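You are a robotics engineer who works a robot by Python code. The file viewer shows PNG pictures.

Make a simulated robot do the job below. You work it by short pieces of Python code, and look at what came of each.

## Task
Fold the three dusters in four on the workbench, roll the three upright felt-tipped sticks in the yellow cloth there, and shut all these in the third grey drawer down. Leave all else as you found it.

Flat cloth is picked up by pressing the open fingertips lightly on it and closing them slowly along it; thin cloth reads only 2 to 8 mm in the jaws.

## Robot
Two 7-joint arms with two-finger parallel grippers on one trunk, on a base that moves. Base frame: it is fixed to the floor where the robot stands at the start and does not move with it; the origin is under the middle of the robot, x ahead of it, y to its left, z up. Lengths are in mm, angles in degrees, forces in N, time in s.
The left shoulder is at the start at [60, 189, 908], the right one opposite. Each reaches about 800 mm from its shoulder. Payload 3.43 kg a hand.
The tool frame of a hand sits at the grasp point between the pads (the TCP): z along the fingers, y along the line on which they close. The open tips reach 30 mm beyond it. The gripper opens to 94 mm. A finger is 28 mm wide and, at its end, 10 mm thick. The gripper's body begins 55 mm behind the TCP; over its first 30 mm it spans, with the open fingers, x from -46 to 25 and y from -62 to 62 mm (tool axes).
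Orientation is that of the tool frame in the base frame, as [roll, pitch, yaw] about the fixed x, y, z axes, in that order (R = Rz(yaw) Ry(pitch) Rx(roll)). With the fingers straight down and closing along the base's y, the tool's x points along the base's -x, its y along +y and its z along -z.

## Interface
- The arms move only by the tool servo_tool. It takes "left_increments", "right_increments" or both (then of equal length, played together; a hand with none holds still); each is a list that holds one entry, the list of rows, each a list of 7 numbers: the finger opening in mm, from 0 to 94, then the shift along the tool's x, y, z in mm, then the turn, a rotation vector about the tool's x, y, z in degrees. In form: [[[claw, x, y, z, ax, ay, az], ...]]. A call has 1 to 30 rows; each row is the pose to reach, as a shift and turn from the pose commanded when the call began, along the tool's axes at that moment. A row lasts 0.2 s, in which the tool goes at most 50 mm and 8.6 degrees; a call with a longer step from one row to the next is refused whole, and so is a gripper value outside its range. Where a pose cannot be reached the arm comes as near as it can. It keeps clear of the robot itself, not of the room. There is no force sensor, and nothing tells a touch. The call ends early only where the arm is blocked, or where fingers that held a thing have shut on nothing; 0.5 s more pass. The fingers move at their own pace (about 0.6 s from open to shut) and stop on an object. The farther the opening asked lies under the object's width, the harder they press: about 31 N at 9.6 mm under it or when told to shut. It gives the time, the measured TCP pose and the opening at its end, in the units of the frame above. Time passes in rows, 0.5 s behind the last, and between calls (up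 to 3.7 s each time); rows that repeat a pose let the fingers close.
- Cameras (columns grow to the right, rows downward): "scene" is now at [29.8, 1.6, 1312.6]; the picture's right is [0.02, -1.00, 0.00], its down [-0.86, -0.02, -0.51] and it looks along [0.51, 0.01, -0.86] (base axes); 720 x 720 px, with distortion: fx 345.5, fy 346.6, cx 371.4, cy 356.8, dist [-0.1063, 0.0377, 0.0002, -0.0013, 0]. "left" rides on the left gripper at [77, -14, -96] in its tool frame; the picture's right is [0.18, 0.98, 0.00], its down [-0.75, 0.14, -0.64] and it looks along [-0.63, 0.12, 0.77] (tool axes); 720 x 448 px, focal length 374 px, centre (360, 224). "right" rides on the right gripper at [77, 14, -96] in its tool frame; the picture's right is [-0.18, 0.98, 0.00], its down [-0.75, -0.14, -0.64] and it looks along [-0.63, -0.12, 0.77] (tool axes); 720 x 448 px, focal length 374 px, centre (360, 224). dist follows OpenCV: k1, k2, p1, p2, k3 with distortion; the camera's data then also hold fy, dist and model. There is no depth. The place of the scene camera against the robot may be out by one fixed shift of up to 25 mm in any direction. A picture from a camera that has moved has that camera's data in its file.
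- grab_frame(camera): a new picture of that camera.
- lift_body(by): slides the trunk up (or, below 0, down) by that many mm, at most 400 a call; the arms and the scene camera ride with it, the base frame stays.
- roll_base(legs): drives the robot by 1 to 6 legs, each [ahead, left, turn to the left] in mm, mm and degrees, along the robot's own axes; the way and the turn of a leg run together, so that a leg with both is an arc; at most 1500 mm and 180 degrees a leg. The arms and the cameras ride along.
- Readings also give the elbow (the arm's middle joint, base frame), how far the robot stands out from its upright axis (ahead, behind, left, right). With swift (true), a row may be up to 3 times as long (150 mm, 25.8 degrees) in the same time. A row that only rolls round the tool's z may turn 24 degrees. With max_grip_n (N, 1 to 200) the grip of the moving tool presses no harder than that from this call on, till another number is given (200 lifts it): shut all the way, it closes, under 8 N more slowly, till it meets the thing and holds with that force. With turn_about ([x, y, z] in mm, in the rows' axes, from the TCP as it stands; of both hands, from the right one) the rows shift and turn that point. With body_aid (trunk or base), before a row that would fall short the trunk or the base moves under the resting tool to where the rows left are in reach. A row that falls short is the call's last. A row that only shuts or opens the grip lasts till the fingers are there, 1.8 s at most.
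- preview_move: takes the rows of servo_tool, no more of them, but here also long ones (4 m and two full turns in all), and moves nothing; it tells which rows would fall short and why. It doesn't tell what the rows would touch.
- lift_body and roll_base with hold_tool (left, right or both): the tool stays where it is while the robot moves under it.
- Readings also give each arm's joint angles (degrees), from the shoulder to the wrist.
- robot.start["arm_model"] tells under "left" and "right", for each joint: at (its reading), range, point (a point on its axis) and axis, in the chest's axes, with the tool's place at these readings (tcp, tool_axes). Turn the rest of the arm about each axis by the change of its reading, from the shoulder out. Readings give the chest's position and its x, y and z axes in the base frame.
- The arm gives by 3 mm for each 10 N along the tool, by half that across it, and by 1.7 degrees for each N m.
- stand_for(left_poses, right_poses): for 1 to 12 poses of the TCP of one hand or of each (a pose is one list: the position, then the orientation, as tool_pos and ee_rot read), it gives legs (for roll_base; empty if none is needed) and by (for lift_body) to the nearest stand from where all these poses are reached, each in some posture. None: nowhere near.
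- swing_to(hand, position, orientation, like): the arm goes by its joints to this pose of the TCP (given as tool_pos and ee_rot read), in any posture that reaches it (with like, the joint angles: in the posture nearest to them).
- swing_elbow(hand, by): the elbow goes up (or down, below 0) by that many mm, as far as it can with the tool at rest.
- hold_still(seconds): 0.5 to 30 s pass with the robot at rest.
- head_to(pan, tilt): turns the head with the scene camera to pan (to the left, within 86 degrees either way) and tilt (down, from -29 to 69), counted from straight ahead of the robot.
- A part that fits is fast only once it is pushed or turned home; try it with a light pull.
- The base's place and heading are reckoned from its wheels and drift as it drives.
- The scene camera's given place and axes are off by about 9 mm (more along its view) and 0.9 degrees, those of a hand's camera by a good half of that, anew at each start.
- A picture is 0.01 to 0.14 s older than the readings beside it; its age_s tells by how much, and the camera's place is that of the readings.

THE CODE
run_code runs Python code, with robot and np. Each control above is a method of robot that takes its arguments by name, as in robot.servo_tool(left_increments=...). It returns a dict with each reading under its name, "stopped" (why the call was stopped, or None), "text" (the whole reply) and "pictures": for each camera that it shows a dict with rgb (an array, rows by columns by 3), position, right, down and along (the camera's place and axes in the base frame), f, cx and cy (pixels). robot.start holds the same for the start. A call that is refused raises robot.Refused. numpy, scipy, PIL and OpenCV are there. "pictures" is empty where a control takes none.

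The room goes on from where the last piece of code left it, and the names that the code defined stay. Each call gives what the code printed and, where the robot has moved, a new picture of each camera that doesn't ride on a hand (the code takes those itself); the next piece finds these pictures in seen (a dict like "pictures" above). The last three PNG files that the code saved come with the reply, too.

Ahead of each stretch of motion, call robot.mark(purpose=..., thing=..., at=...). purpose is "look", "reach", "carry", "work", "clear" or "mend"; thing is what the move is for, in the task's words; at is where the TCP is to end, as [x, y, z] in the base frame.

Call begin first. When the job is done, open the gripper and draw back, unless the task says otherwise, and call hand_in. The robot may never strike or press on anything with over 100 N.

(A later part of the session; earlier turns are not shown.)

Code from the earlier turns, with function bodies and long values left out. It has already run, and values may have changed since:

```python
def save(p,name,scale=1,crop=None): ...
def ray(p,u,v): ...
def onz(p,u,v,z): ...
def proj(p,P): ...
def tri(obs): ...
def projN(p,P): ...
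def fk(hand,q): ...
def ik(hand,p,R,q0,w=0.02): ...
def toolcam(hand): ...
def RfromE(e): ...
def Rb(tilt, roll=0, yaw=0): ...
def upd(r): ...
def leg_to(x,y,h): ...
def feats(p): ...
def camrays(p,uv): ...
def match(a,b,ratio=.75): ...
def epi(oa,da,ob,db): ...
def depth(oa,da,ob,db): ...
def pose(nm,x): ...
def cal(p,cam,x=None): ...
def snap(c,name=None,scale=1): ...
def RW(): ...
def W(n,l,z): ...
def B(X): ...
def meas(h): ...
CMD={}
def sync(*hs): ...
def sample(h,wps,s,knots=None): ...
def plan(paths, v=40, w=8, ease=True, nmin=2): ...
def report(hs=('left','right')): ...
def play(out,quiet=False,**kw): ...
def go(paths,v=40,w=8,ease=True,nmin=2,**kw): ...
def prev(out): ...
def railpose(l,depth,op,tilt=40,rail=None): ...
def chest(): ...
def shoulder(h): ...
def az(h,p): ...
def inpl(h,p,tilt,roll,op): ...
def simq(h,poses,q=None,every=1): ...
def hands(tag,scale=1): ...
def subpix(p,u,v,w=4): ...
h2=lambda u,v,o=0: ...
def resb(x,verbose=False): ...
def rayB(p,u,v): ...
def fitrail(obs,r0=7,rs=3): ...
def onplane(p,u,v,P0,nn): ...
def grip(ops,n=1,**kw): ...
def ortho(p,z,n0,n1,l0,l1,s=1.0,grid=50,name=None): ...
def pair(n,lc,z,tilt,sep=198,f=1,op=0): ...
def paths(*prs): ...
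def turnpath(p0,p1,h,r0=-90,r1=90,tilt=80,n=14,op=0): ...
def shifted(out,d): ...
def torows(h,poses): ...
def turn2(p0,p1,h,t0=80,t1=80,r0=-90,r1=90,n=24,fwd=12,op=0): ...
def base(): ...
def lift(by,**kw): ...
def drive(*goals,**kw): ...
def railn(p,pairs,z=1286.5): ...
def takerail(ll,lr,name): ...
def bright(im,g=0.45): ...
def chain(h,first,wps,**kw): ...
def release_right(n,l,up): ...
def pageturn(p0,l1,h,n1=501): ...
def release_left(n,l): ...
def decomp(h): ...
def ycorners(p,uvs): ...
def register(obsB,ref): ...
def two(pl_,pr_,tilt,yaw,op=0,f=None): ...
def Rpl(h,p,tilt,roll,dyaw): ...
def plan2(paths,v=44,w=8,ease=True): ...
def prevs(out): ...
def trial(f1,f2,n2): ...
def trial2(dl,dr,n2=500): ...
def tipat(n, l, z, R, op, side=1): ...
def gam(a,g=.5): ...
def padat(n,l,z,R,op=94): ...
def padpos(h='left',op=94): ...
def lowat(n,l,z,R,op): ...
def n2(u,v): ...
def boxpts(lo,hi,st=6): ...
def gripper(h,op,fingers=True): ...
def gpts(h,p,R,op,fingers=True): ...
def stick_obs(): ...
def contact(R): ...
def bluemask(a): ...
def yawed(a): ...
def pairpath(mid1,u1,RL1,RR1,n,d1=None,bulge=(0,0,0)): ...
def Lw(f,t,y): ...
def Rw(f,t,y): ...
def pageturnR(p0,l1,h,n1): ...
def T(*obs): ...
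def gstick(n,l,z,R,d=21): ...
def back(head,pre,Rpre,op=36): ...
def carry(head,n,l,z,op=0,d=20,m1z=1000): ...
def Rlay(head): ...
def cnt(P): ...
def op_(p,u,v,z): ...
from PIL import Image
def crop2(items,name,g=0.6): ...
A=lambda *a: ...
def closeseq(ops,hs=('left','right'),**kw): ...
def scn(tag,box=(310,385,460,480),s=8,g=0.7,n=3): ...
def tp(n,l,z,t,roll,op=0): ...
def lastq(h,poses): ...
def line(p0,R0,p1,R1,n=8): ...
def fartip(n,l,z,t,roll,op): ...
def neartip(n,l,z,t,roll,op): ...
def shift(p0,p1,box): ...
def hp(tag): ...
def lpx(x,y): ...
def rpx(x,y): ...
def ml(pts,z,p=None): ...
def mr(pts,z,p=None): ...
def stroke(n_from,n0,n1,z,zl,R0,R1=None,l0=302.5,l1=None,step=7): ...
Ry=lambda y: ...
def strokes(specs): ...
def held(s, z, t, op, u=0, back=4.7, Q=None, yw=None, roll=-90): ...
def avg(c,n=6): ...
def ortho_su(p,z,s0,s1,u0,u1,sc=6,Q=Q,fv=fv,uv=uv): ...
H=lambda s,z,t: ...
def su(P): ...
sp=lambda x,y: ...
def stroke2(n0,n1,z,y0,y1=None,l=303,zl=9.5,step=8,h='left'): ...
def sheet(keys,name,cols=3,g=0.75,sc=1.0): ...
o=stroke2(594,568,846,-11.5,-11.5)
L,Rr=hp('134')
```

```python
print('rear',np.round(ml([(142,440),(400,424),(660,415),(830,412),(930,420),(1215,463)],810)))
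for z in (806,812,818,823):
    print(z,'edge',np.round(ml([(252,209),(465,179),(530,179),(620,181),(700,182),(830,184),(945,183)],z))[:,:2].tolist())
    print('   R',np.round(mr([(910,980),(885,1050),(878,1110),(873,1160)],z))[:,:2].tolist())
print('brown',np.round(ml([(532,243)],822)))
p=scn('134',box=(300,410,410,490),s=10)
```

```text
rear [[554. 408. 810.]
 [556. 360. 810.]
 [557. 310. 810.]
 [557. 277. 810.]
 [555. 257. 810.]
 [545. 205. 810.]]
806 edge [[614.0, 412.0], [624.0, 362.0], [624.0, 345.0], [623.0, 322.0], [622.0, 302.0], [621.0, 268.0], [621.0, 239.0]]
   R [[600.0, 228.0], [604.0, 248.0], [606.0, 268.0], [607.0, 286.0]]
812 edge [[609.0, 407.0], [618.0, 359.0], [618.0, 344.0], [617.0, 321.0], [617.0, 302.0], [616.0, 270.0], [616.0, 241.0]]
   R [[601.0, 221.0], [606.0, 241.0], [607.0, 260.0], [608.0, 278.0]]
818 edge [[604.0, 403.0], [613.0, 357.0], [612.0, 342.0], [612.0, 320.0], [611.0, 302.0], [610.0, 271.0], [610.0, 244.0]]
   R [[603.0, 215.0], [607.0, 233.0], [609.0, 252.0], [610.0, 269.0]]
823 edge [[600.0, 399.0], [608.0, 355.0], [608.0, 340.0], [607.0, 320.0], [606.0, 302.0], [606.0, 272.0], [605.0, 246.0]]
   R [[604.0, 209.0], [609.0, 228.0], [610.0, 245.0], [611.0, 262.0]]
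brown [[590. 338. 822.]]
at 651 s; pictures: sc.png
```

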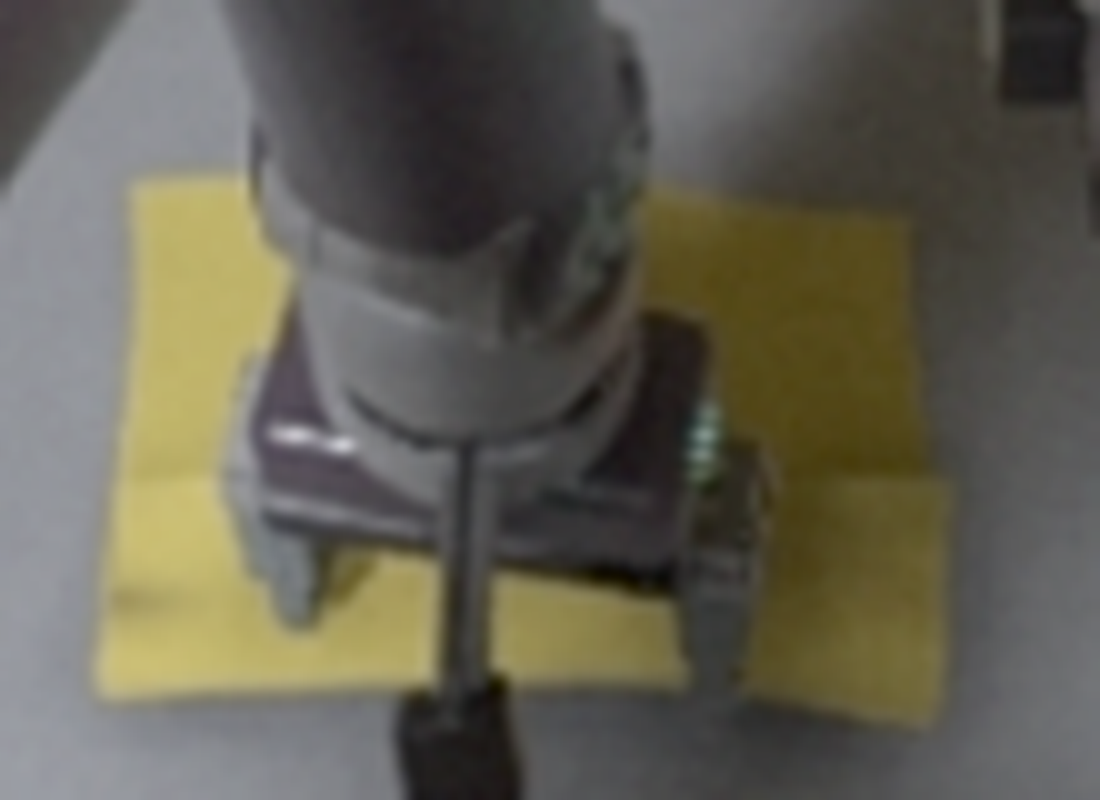

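```python
robot.mark(purpose='work',thing='yellow cloth edge (tuck it round the sticks)',at=W(612,303,832).tolist())
rows=[(A(568,303,855),Ry(-11),94),(A(590,303,858),Ry(-7),94),(A(612,303,857),Ry(-3),94),(A(617,303,853),Ry(-2),94),(A(616.5,303,846),Ry(-2),94),(A(615.5,303,839),Ry(-2),94),(A(614,303,834),Ry(-2),94),(A(612,303,832),Ry(-2),94)]
play({'left':rows})
L,Rr=hp('135')
im=Image.fromarray(gam(L['rgb'],0.8)).rotate(180).resize((1440,896),Image.LANCZOS); im.save('a.png')
```

```text
rows 8 t 653.1
left [611.4 304.6 833. ] err(tool) [ 0.6  1.6 -1. ] rot [ 0.  -0.2  0.2] open 91.6 q [-20.7, 60.9, 26.5, 78.4, -0.5, 13.9, 19.3]
at 653 s; pictures: scene, c.png, a.png
```

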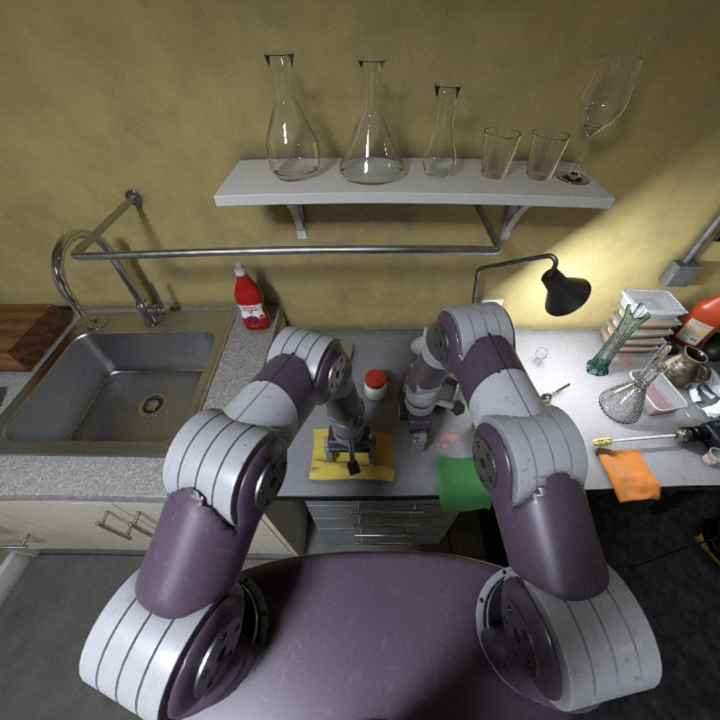

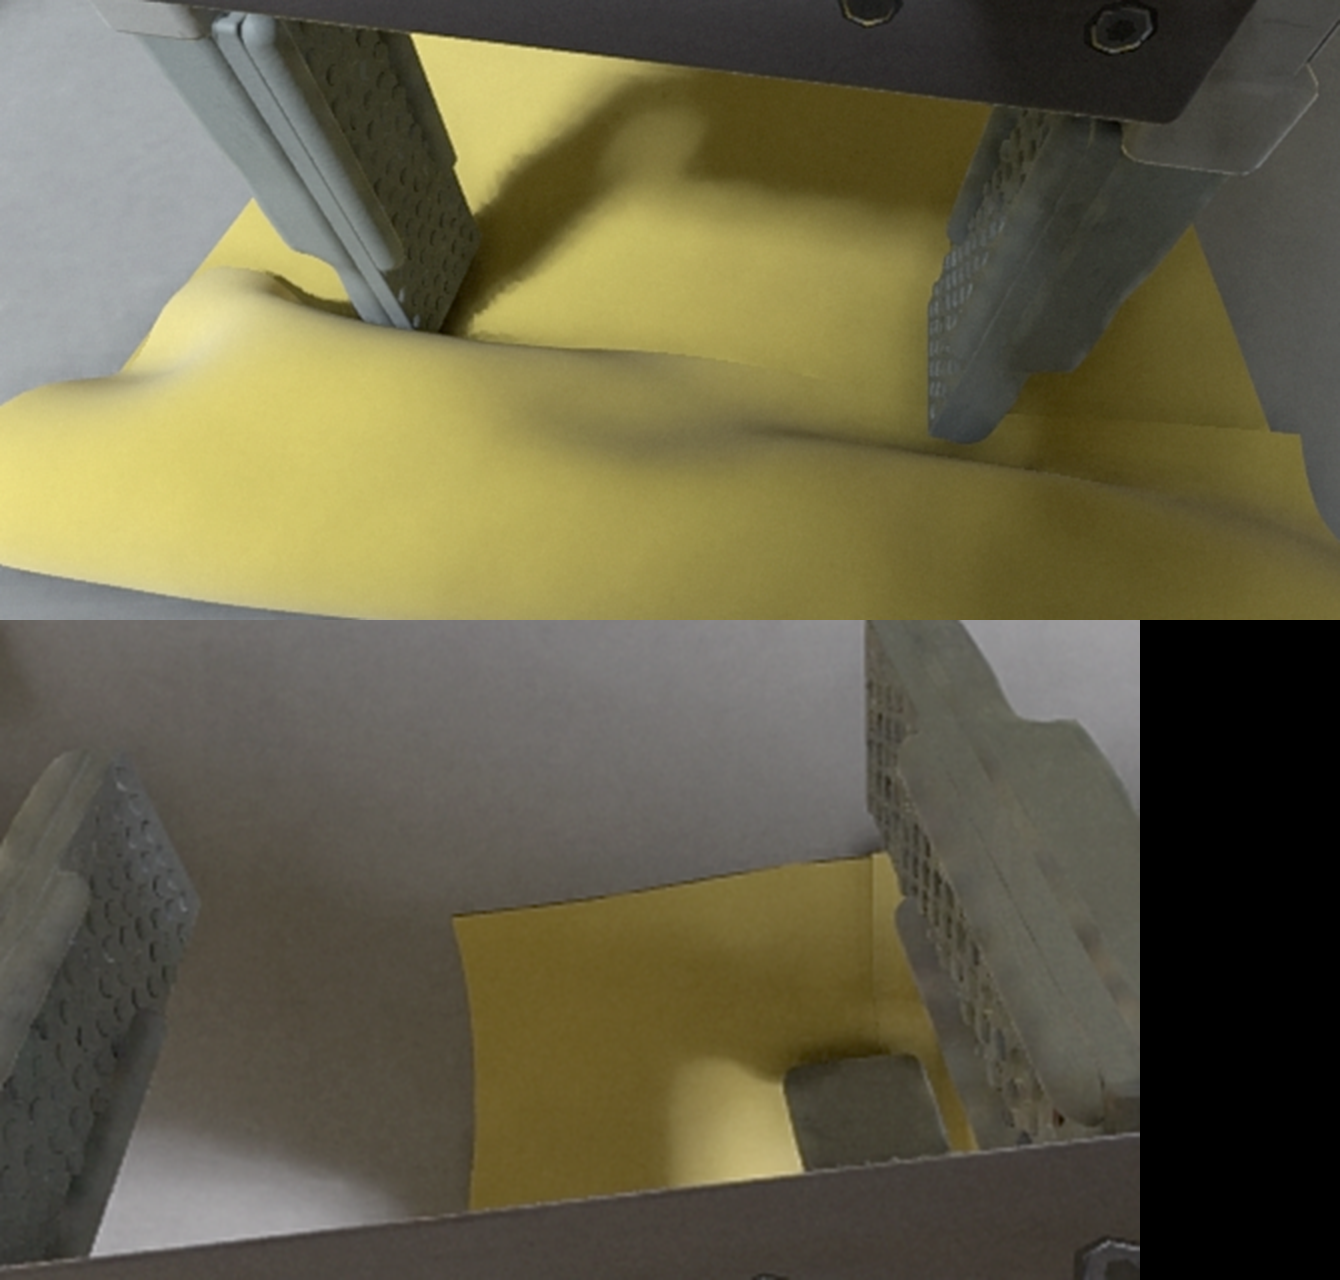

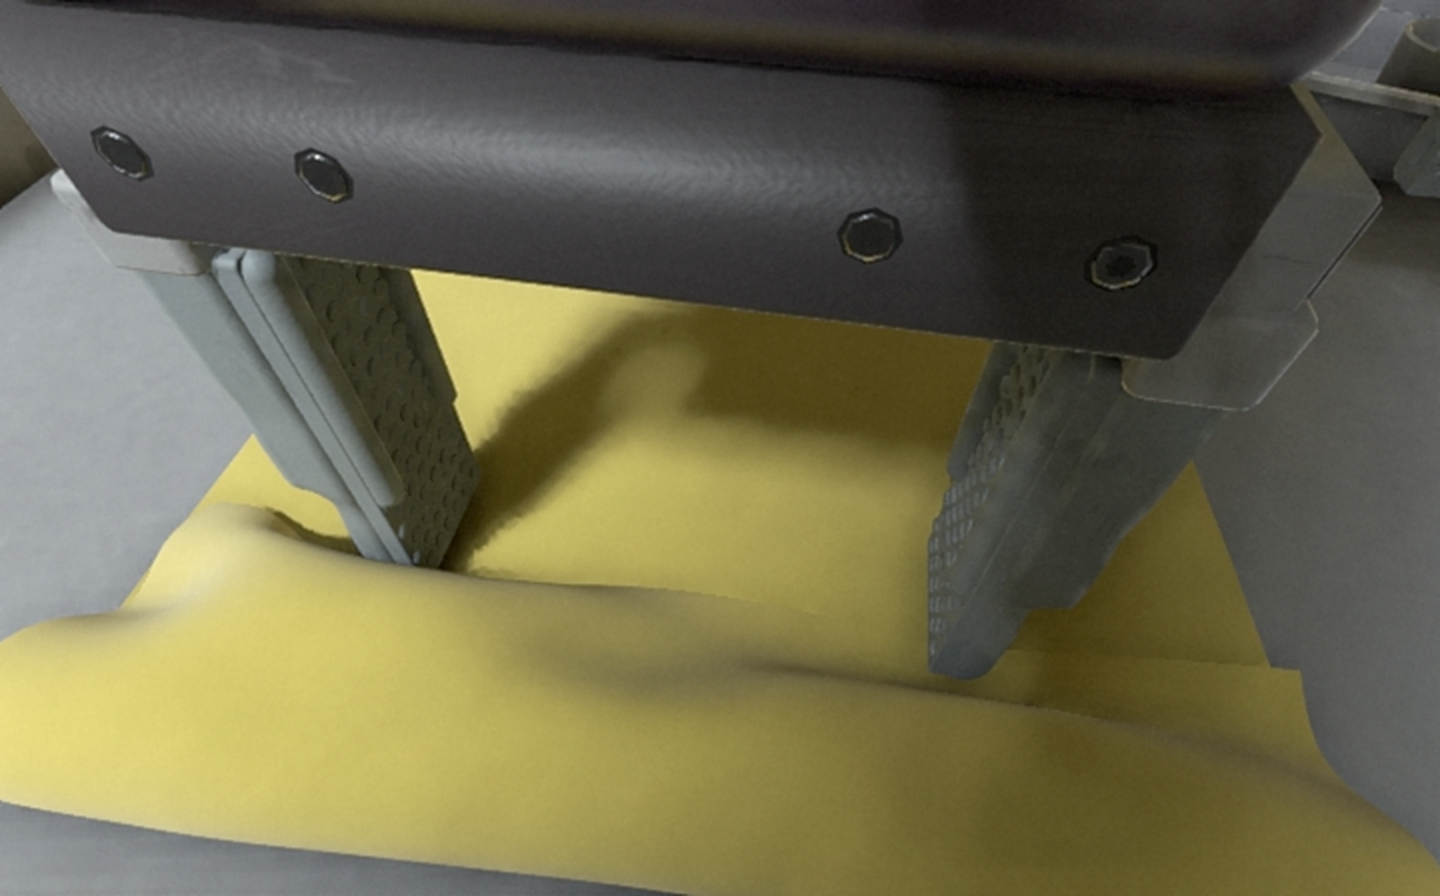

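```python
print('rear',np.round(ml([(0,565),(200,603),(370,619)],810)).tolist())
print('rear2',np.round([op_(L,720-u/2,448-v/2,810) for u,v in [(0,800),(200,835),(400,860),(690,895)]]).tolist())
print('crest',np.round(ml([(230,270),(400,328),(550,347),(620,455),(780,432),(940,452),(1100,480),(1300,545)],819)).tolist())
print('edge',np.round(ml([(680,355),(830,381),(1020,414),(1300,434)],806)).tolist())
print(np.round(mr([(872,858),(876,1020),(455,915),(470,1210)],806)).tolist())
p=scn('135',box=(300,410,410,490),s=10)
```

```text
rear [[553.0, 400.0, 810.0], [552.0, 367.0, 810.0], [554.0, 342.0, 810.0]]
rear2 [[553.0, 400.0, 810.0], [553.0, 368.0, 810.0], [554.0, 337.0, 810.0], [556.0, 295.0, 810.0]]
crest [[603.0, 388.0, 819.0], [596.0, 353.0, 819.0], [596.0, 326.0, 819.0], [580.0, 310.0, 819.0], [587.0, 286.0, 819.0], [587.0, 261.0, 819.0], [586.0, 237.0, 819.0], [581.0, 210.0, 819.0]]
edge [[605.0, 306.0, 806.0], [604.0, 277.0, 806.0], [603.0, 243.0, 806.0], [606.0, 194.0, 806.0]]
[[607.0, 194.0, 806.0], [606.0, 238.0, 806.0], [684.0, 193.0, 806.0], [704.0, 286.0, 806.0]]
at 653 s; pictures: sc.png
```

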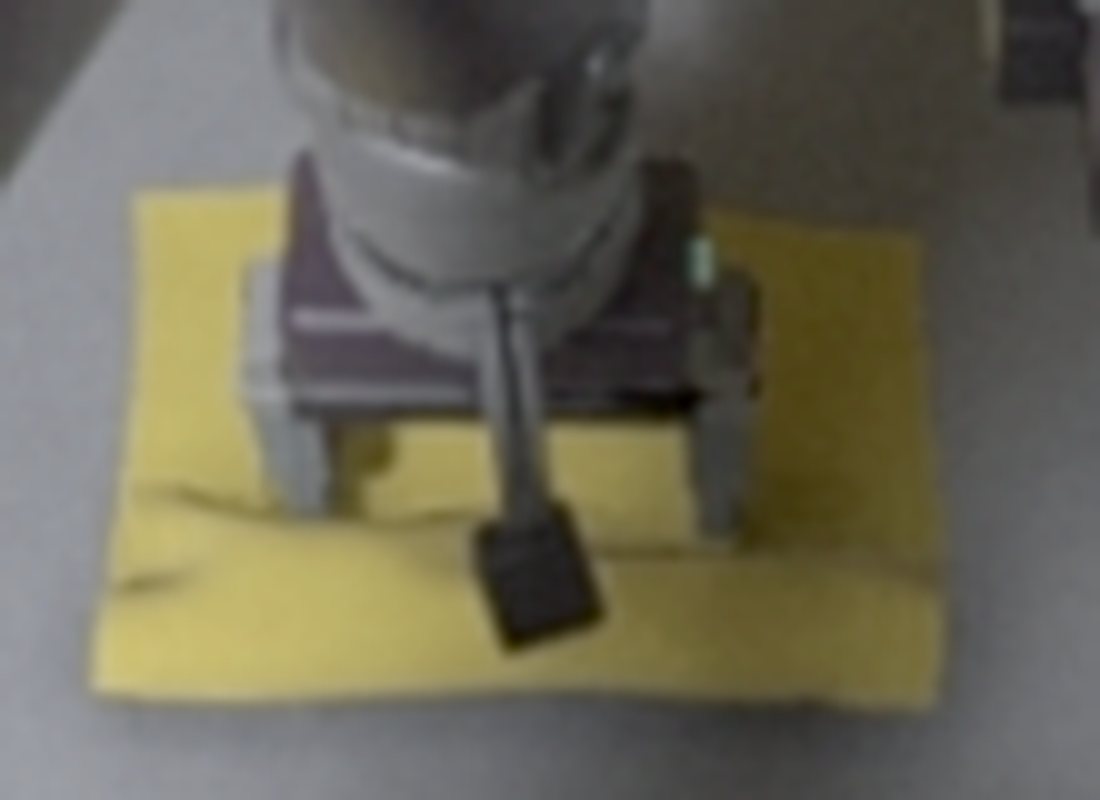

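```python
robot.mark(purpose='work',thing='yellow cloth (roll the sticks in it)',at=W(574,303,846).tolist())
rows=[(A(614.5,303,835),Ry(-2),94),(A(616,303,845),Ry(-2),94),(A(611,303,856),Ry(-3),94),(A(593,303,858),Ry(-5),94),(A(576,303,856),Ry(-6),94),(A(573.5,303,848),Ry(-6),94),(A(574,303,846),Ry(-6),94)]
play({'left':rows})
L,Rr=hp('136')
```

```text
rows 7 t 655.0
left [573.4 304.3 848.8] err(tool) [ 0.7  1.3 -2.8] rot [ 0.  -0.  -0.1] open 92.0 q [-22.8, 54.0, 30.6, 86.7, -0.1, 8.7, 17.3]
at 656 s; pictures: scene, c.png
```

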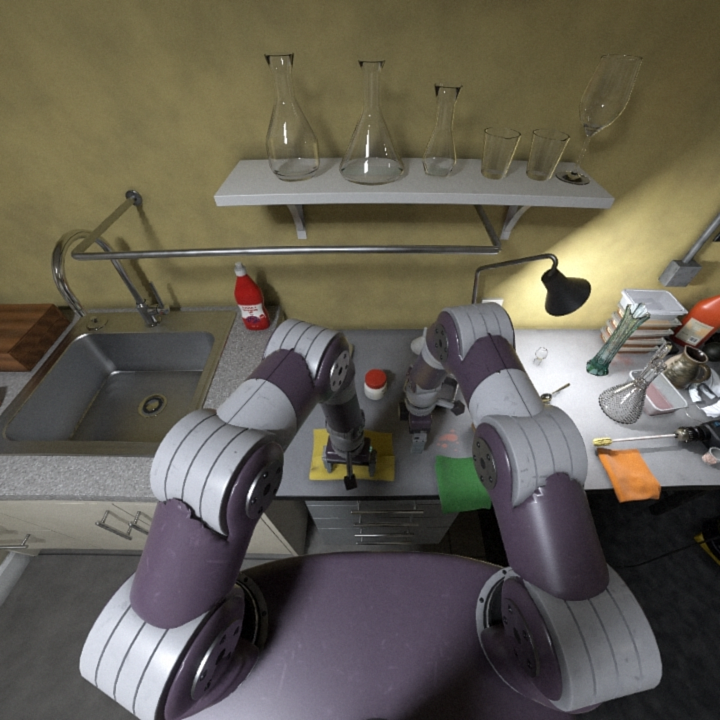

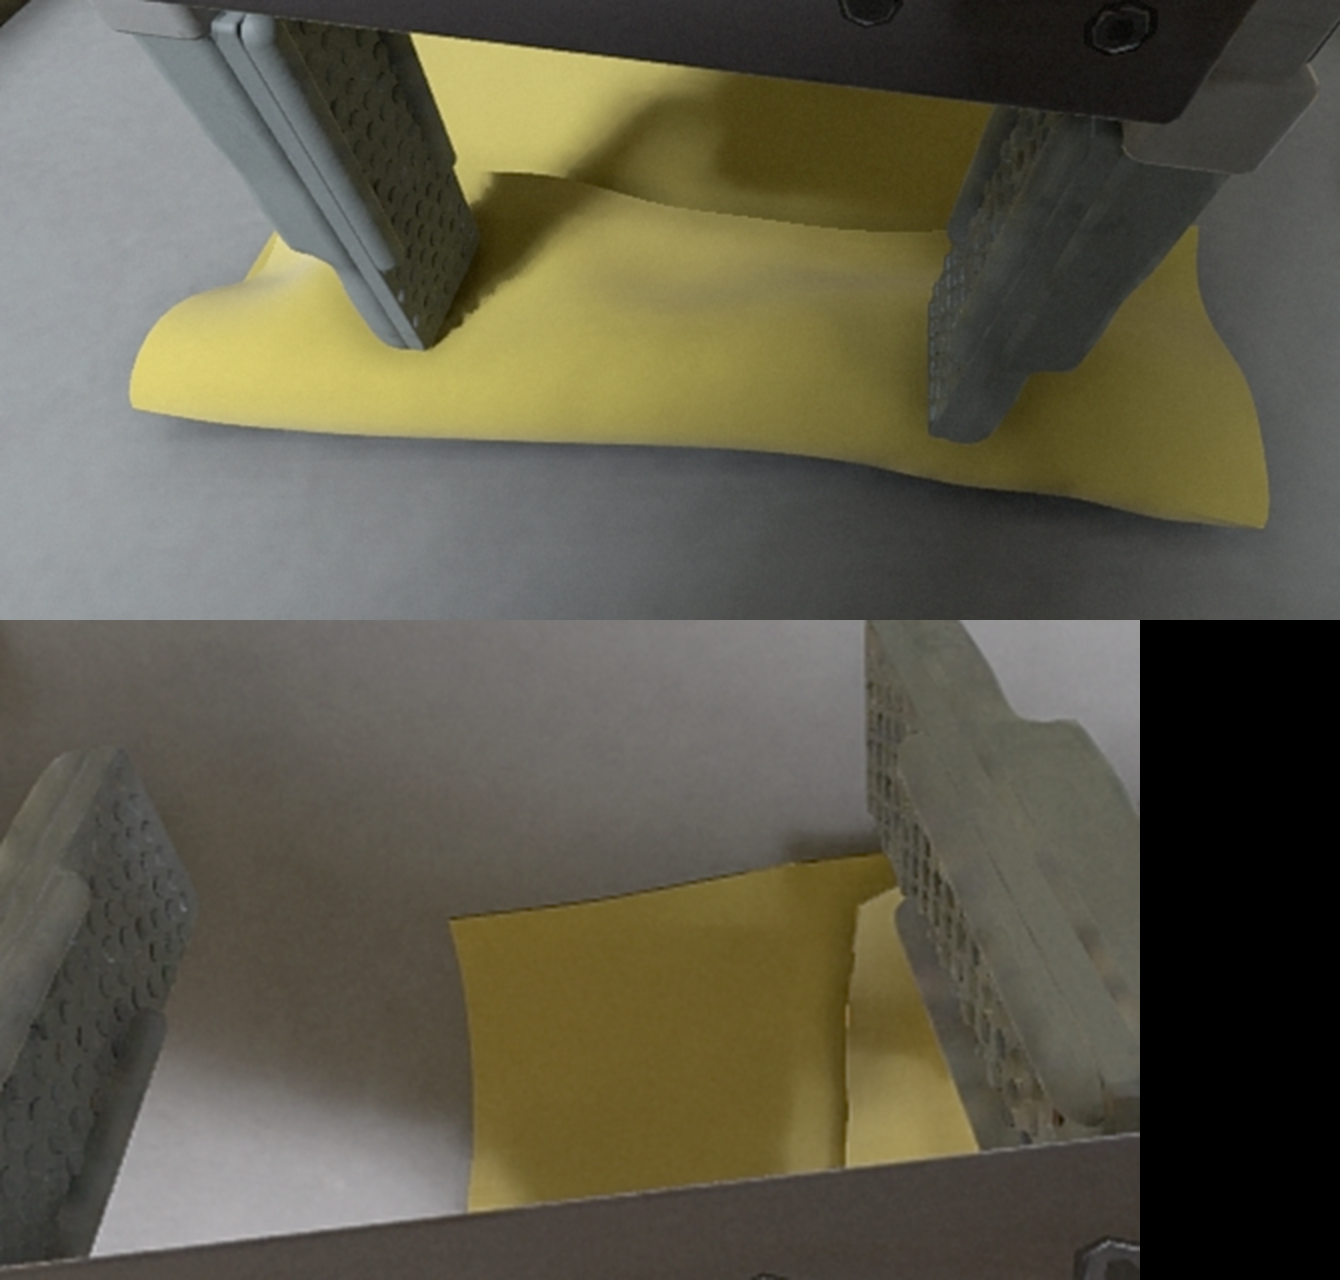

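```python
print('rear',np.round(ml([(135,407),(400,436),(660,447),(830,459),(930,477),(1100,500),(1260,526)],810)).tolist())
for z in (806,812,818,823):
    print(z,'edge',np.round(ml([(278,235),(495,173),(560,177),(660,203),(750,216),(860,228),(945,232),(1197,228)],z))[:,:2].tolist())
    print('   R',np.round(mr([(857,905),(848,1000),(848,1080),(845,1165)],z))[:,:2].tolist())
crop2([(L,(50,20,720,330),2)],'c.png',1.3)
```

```text
rear [[554.0, 412.0, 810.0], [553.0, 358.0, 810.0], [555.0, 308.0, 810.0], [555.0, 276.0, 810.0], [553.0, 258.0, 810.0], [551.0, 227.0, 810.0], [549.0, 199.0, 810.0]]
806 edge [[601.0, 406.0], [625.0, 360.0], [625.0, 343.0], [619.0, 317.0], [617.0, 294.0], [615.0, 267.0], [616.0, 246.0], [622.0, 184.0]]
   R [[610.0, 205.0], [612.0, 231.0], [612.0, 256.0], [613.0, 287.0]]
812 edge [[597.0, 402.0], [620.0, 358.0], [620.0, 341.0], [614.0, 316.0], [612.0, 294.0], [610.0, 268.0], [611.0, 248.0], [617.0, 189.0]]
   R [[611.0, 200.0], [613.0, 224.0], [613.0, 249.0], [614.0, 278.0]]
818 edge [[592.0, 397.0], [615.0, 355.0], [615.0, 339.0], [609.0, 315.0], [607.0, 294.0], [605.0, 269.0], [606.0, 250.0], [612.0, 193.0]]
   R [[612.0, 194.0], [614.0, 218.0], [614.0, 241.0], [616.0, 270.0]]
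823 edge [[589.0, 393.0], [610.0, 352.0], [610.0, 338.0], [604.0, 314.0], [602.0, 294.0], [601.0, 270.0], [602.0, 252.0], [608.0, 197.0]]
   R [[613.0, 190.0], [615.0, 212.0], [616.0, 235.0], [616.0, 263.0]]
at 656 s; pictures: c.png
```

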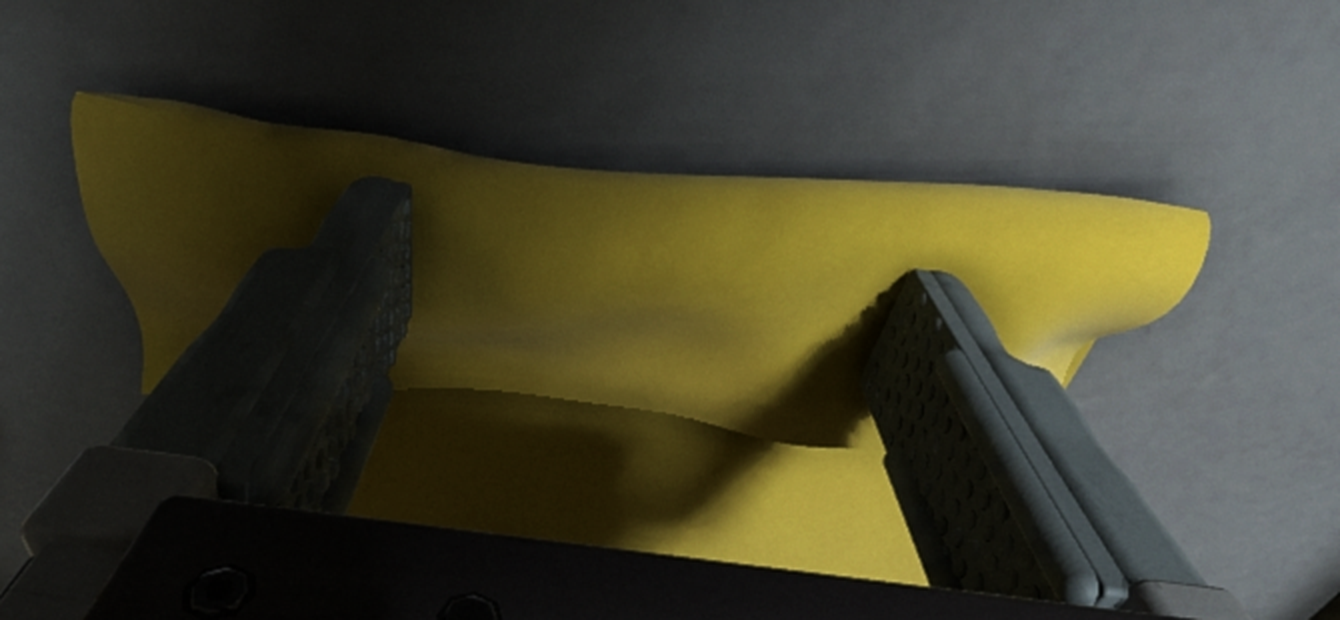

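```python
robot.mark(purpose='work',thing='yellow cloth (roll the sticks in it)',at=W(610,303,846).tolist())
rows=[(A(n,303,846),Ry(-6),94) for n in (580,587.5,595,602.5,610)]
play({'left':rows})
L,Rr=hp('137')
```

```text
rows 5 t 657.1
left [609.4 304.3 848.6] err(tool) [ 0.7  1.3 -2.6] rot [-0.3  0.2 -0.1] open 91.6 q [-20.9, 58.0, 26.8, 80.2, -1.0, 15.1, 16.3]
at 659 s; pictures: scene, c.png
```

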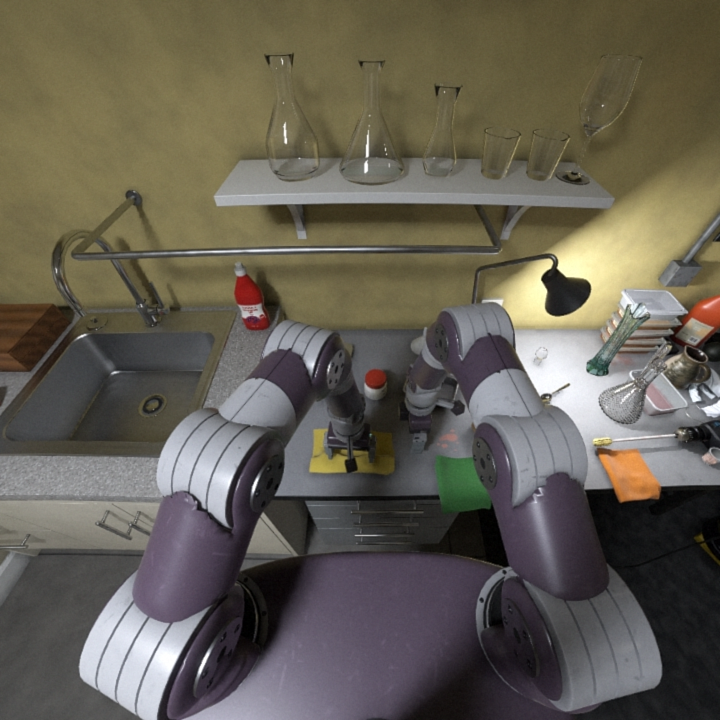

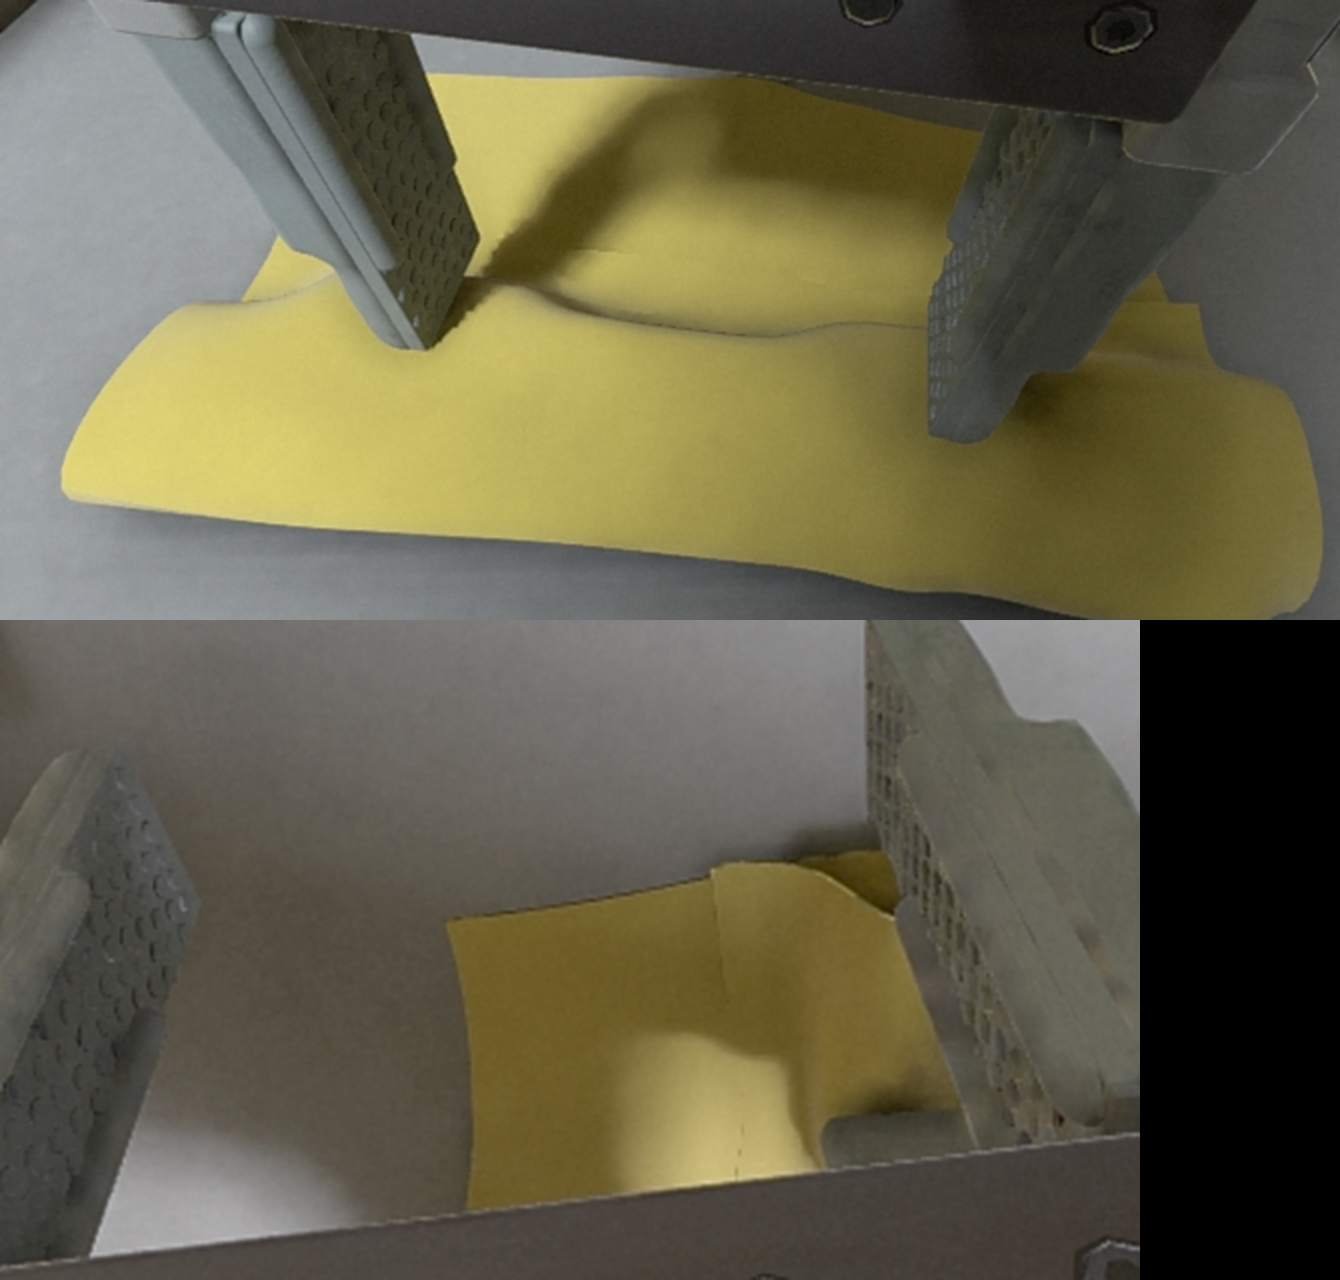

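```python
print('rear',np.round(ml([(68,497),(300,527),(550,543),(800,567),(930,592),(1080,612)],810)).tolist())
print('crest',np.round(ml([(190,305),(330,277),(490,279),(600,315),(760,336),(850,322),(925,327),(1100,350),(1280,392)],819)).tolist())
print('edge',np.round(ml([(600,251),(850,285),(1198,304)],806)).tolist())
print(np.round(mr([(712,872),(728,990),(741,1130),(447,920),(470,1210)],806)).tolist())
crop2([(L,(50,20,720,330),2)],'c.png',1.6)
p=scn('137',box=(300,410,410,490),s=10)
```

```text
rear [[573.0, 414.0, 810.0], [571.0, 370.0, 810.0], [572.0, 326.0, 810.0], [571.0, 282.0, 810.0], [569.0, 260.0, 810.0], [568.0, 235.0, 810.0]]
crest [[609.0, 406.0, 819.0], [618.0, 381.0, 819.0], [620.0, 348.0, 819.0], [613.0, 323.0, 819.0], [611.0, 291.0, 819.0], [616.0, 273.0, 819.0], [616.0, 258.0, 819.0], [613.0, 224.0, 819.0], [606.0, 193.0, 819.0]]
edge [[638.0, 329.0, 806.0], [634.0, 270.0, 806.0], [635.0, 192.0, 806.0]]
[[636.0, 192.0, 806.0], [636.0, 223.0, 806.0], [636.0, 269.0, 806.0], [686.0, 194.0, 806.0], [704.0, 287.0, 806.0]]
at 659 s; pictures: c.png, sc.png
```

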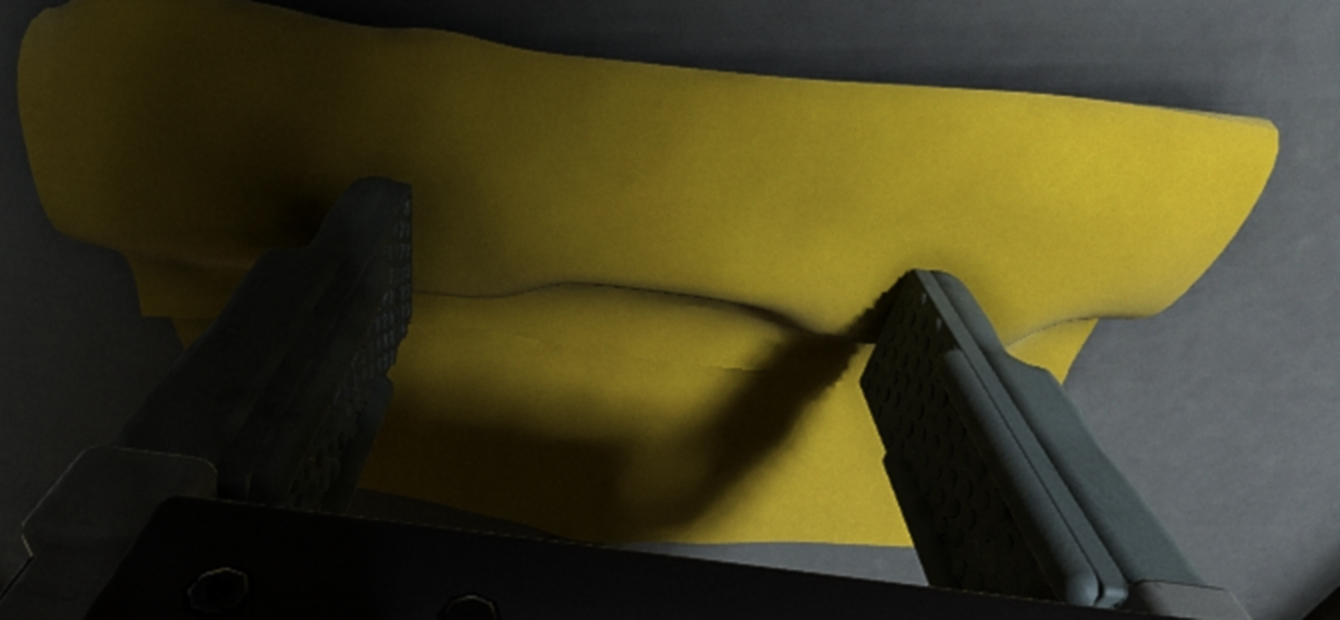

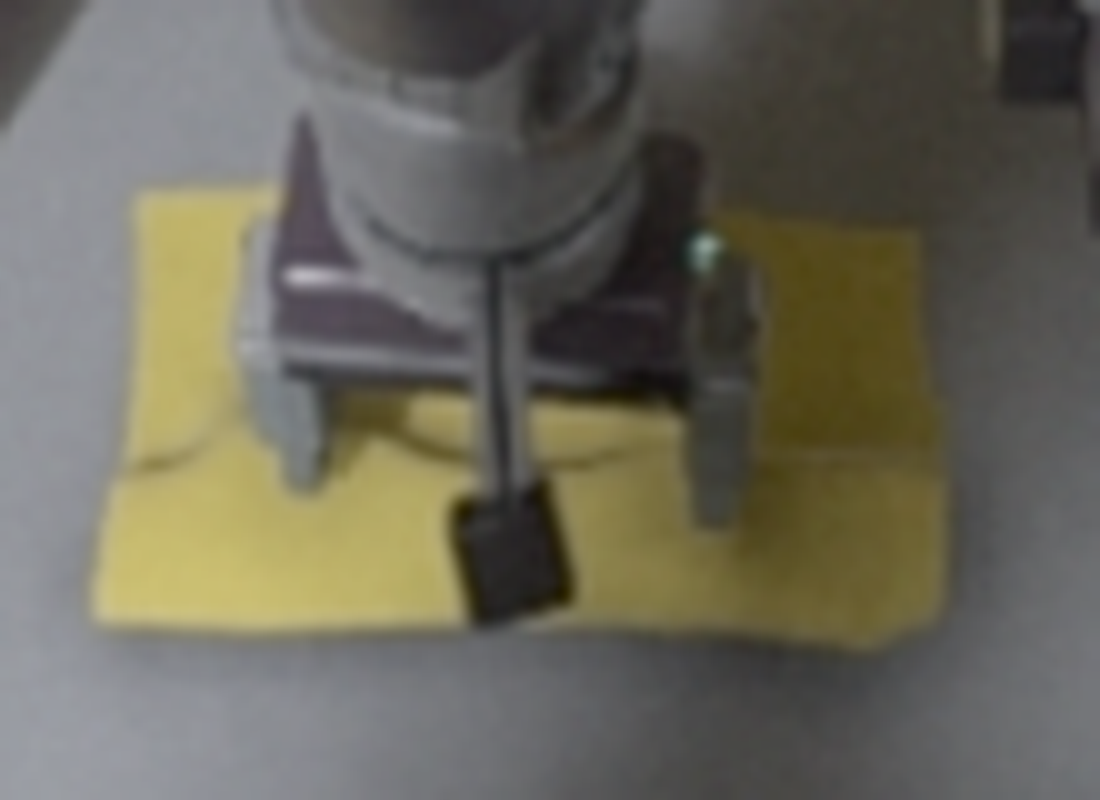

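```python
print(np.round(ml([(1055,405)],818)))
robot.mark(purpose='work',thing='yellow cloth (roll the sticks in it)',at=W(632,303,845.8).tolist())
play(stroke2(594,632,845.8,-4.5))
L,Rr=hp('138')
```

```text
[[601. 235. 818.]]
rows 10 t 661.7
left [632.3 304.1 848.6] err(tool) [-0.2  1.2 -2.8] rot [-0.4  0.2  0. ] open 91.6 q [-19.8, 60.7, 24.5, 75.9, -1.0, 19.1, 16.5]
at 662 s; pictures: scene, c.png
```

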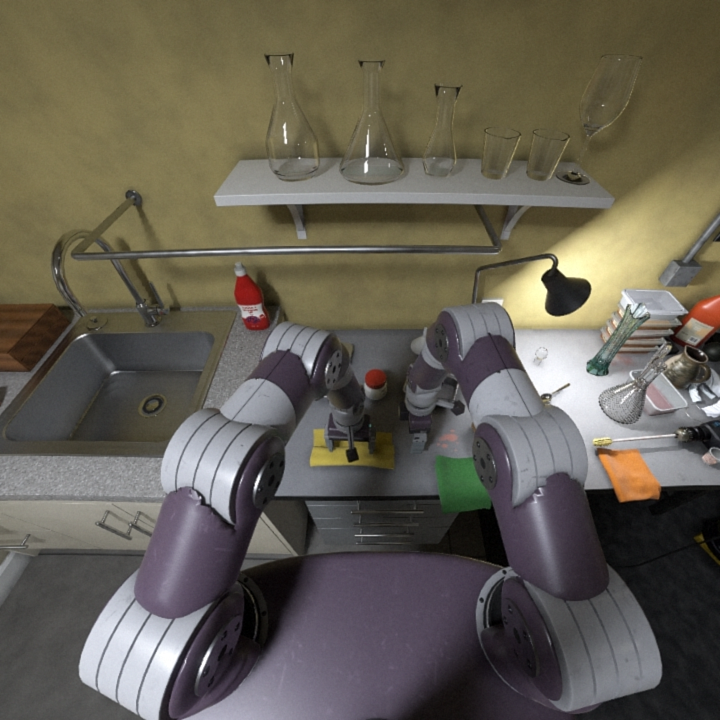

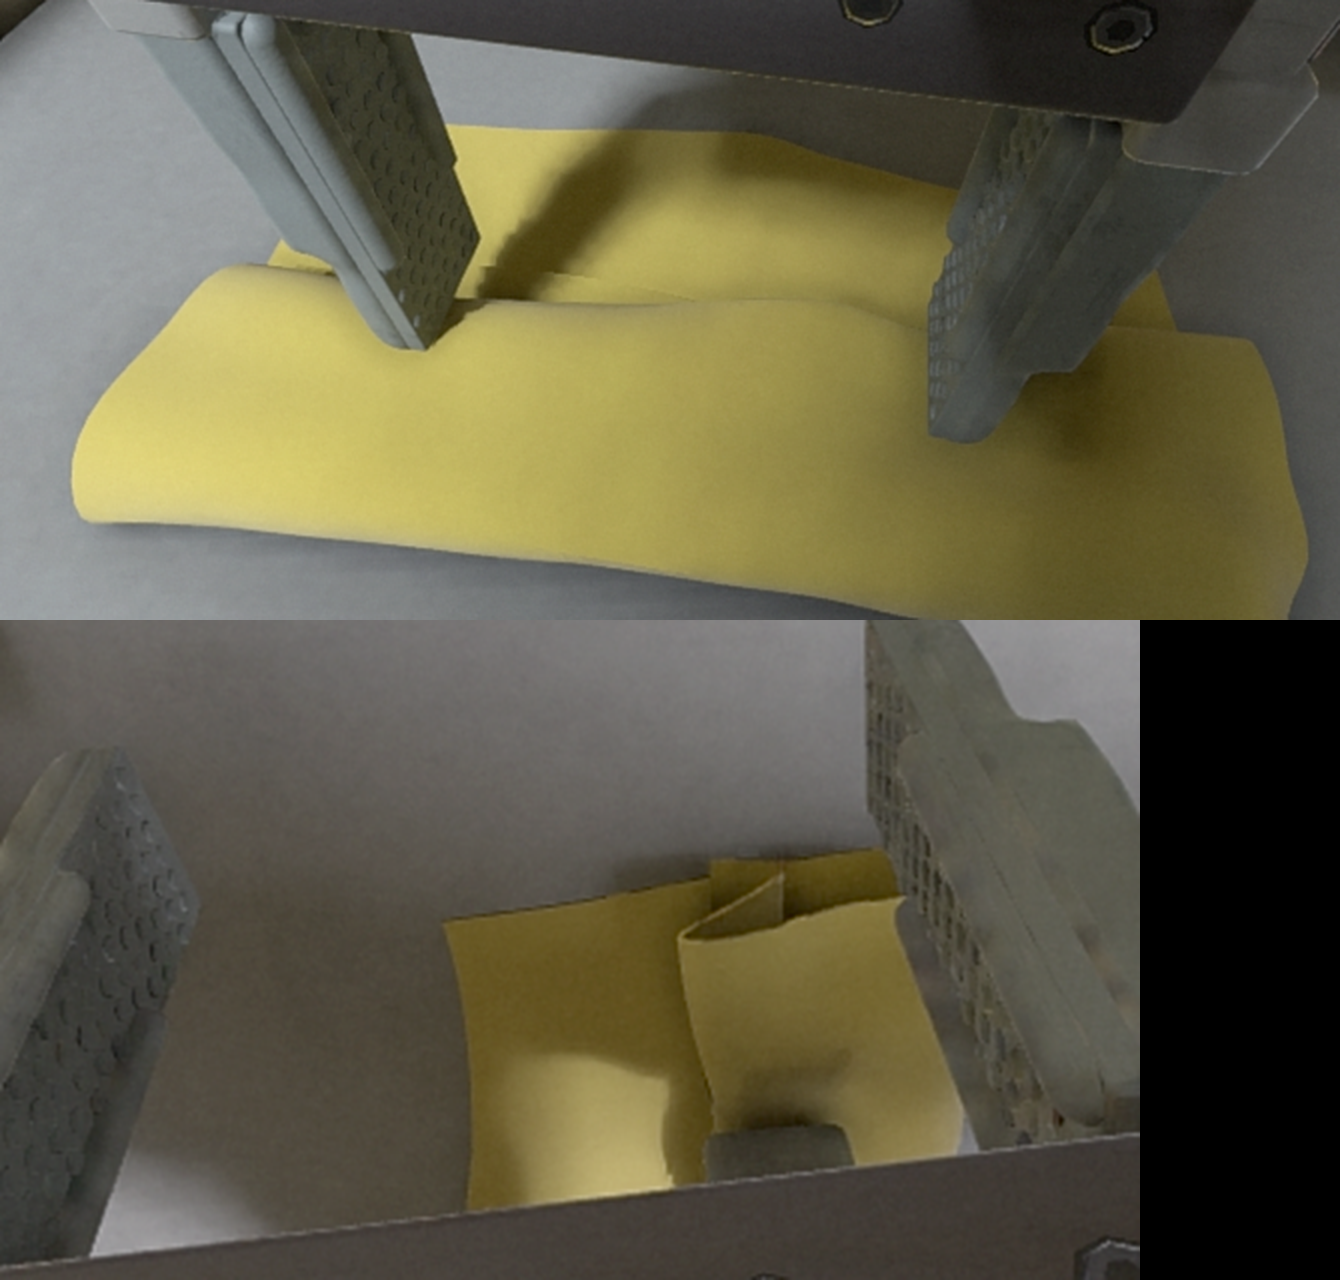

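```python
print('rear',np.round(ml([(88,520),(300,537),(550,562),(800,595),(910,618)],810)).tolist())
print('crest',np.round(ml([(220,268),(330,277),(490,300),(600,305),(760,299),(850,305),(925,329),(1120,327),(1250,340)],819)).tolist())
print('edge',np.round(ml([(490,266),(560,273),(690,298)],806)).tolist())
print(np.round(mr([(712,862),(783,870),(447,920),(470,1210)],806)).tolist())
print(np.round(mr([(680,938),(715,1120),(958,1130)],816)).tolist())
print(np.round(ml([(1085,415)],818)))
p=scn('138',box=(300,410,410,490),s=10)
```

```text
rear [[589.0, 407.0, 810.0], [590.0, 368.0, 810.0], [590.0, 324.0, 810.0], [590.0, 281.0, 810.0], [588.0, 263.0, 810.0]]
crest [[638.0, 404.0, 819.0], [638.0, 381.0, 819.0], [636.0, 346.0, 819.0], [637.0, 324.0, 819.0], [642.0, 291.0, 819.0], [642.0, 273.0, 819.0], [638.0, 258.0, 819.0], [643.0, 219.0, 819.0], [642.0, 194.0, 819.0]]
edge [[653.0, 354.0, 806.0], [653.0, 338.0, 806.0], [649.0, 307.0, 806.0]]
[[636.0, 190.0, 806.0], [623.0, 194.0, 806.0], [686.0, 194.0, 806.0], [704.0, 287.0, 806.0]]
[[644.0, 198.0, 816.0], [642.0, 251.0, 816.0], [591.0, 265.0, 816.0]]
[[624. 230. 818.]]
at 662 s; pictures: sc.png
```

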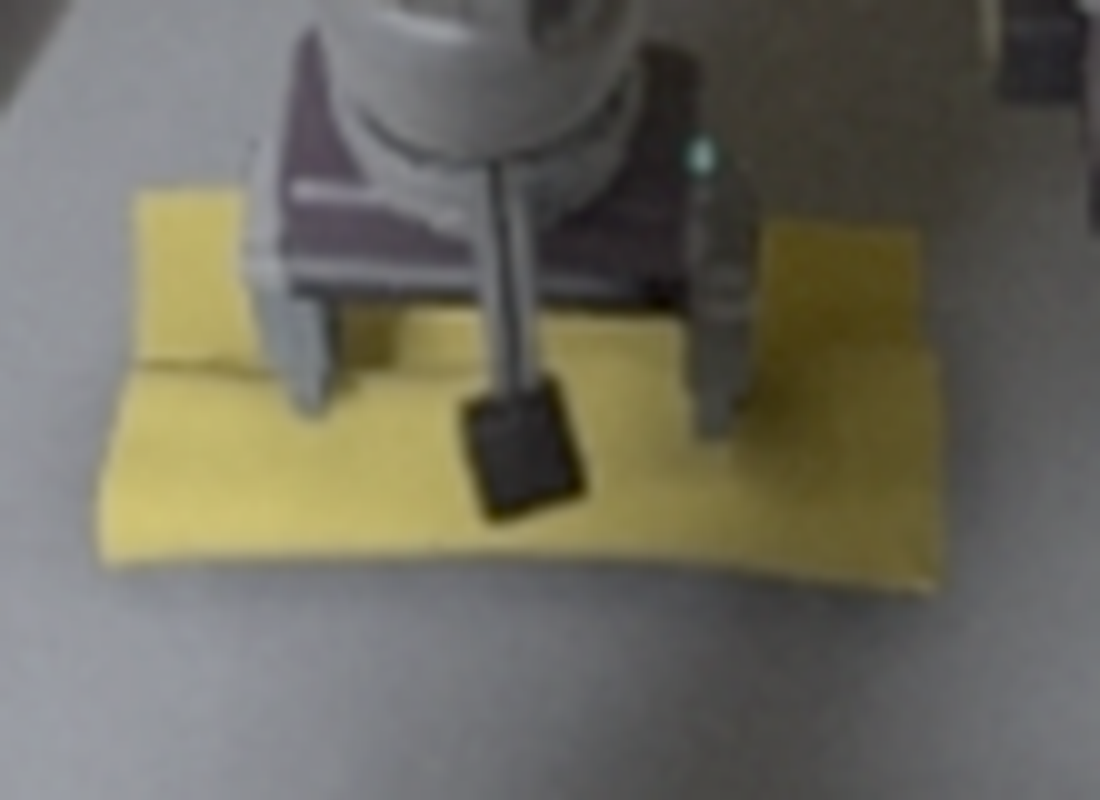

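```python
robot.mark(purpose='mend',thing='yellow cloth roll (undo the doubled edge)',at=W(577,303,846).tolist())
rows=[(A(n,303,845.8),Ry(-4.5),94) for n in (626,618,610,602,594)]
sv=list(CMD['left']); CMD['left']=[rows[-1][0],rows[-1][1],94]
rows+=stroke2(613,577,846,-5)['left']; CMD['left']=sv
play({'left':rows})
L,Rr=hp('139')
```

```text
rows 15 t 665.3
left [577.2 304.3 848.8] err(tool) [-0.   1.3 -2.8] rot [ 0.  -0.1  0. ] open 91.6 q [-22.6, 54.0, 31.0, 85.7, -0.5, 9.2, 18.4]
at 665 s; pictures: scene, c.png
```

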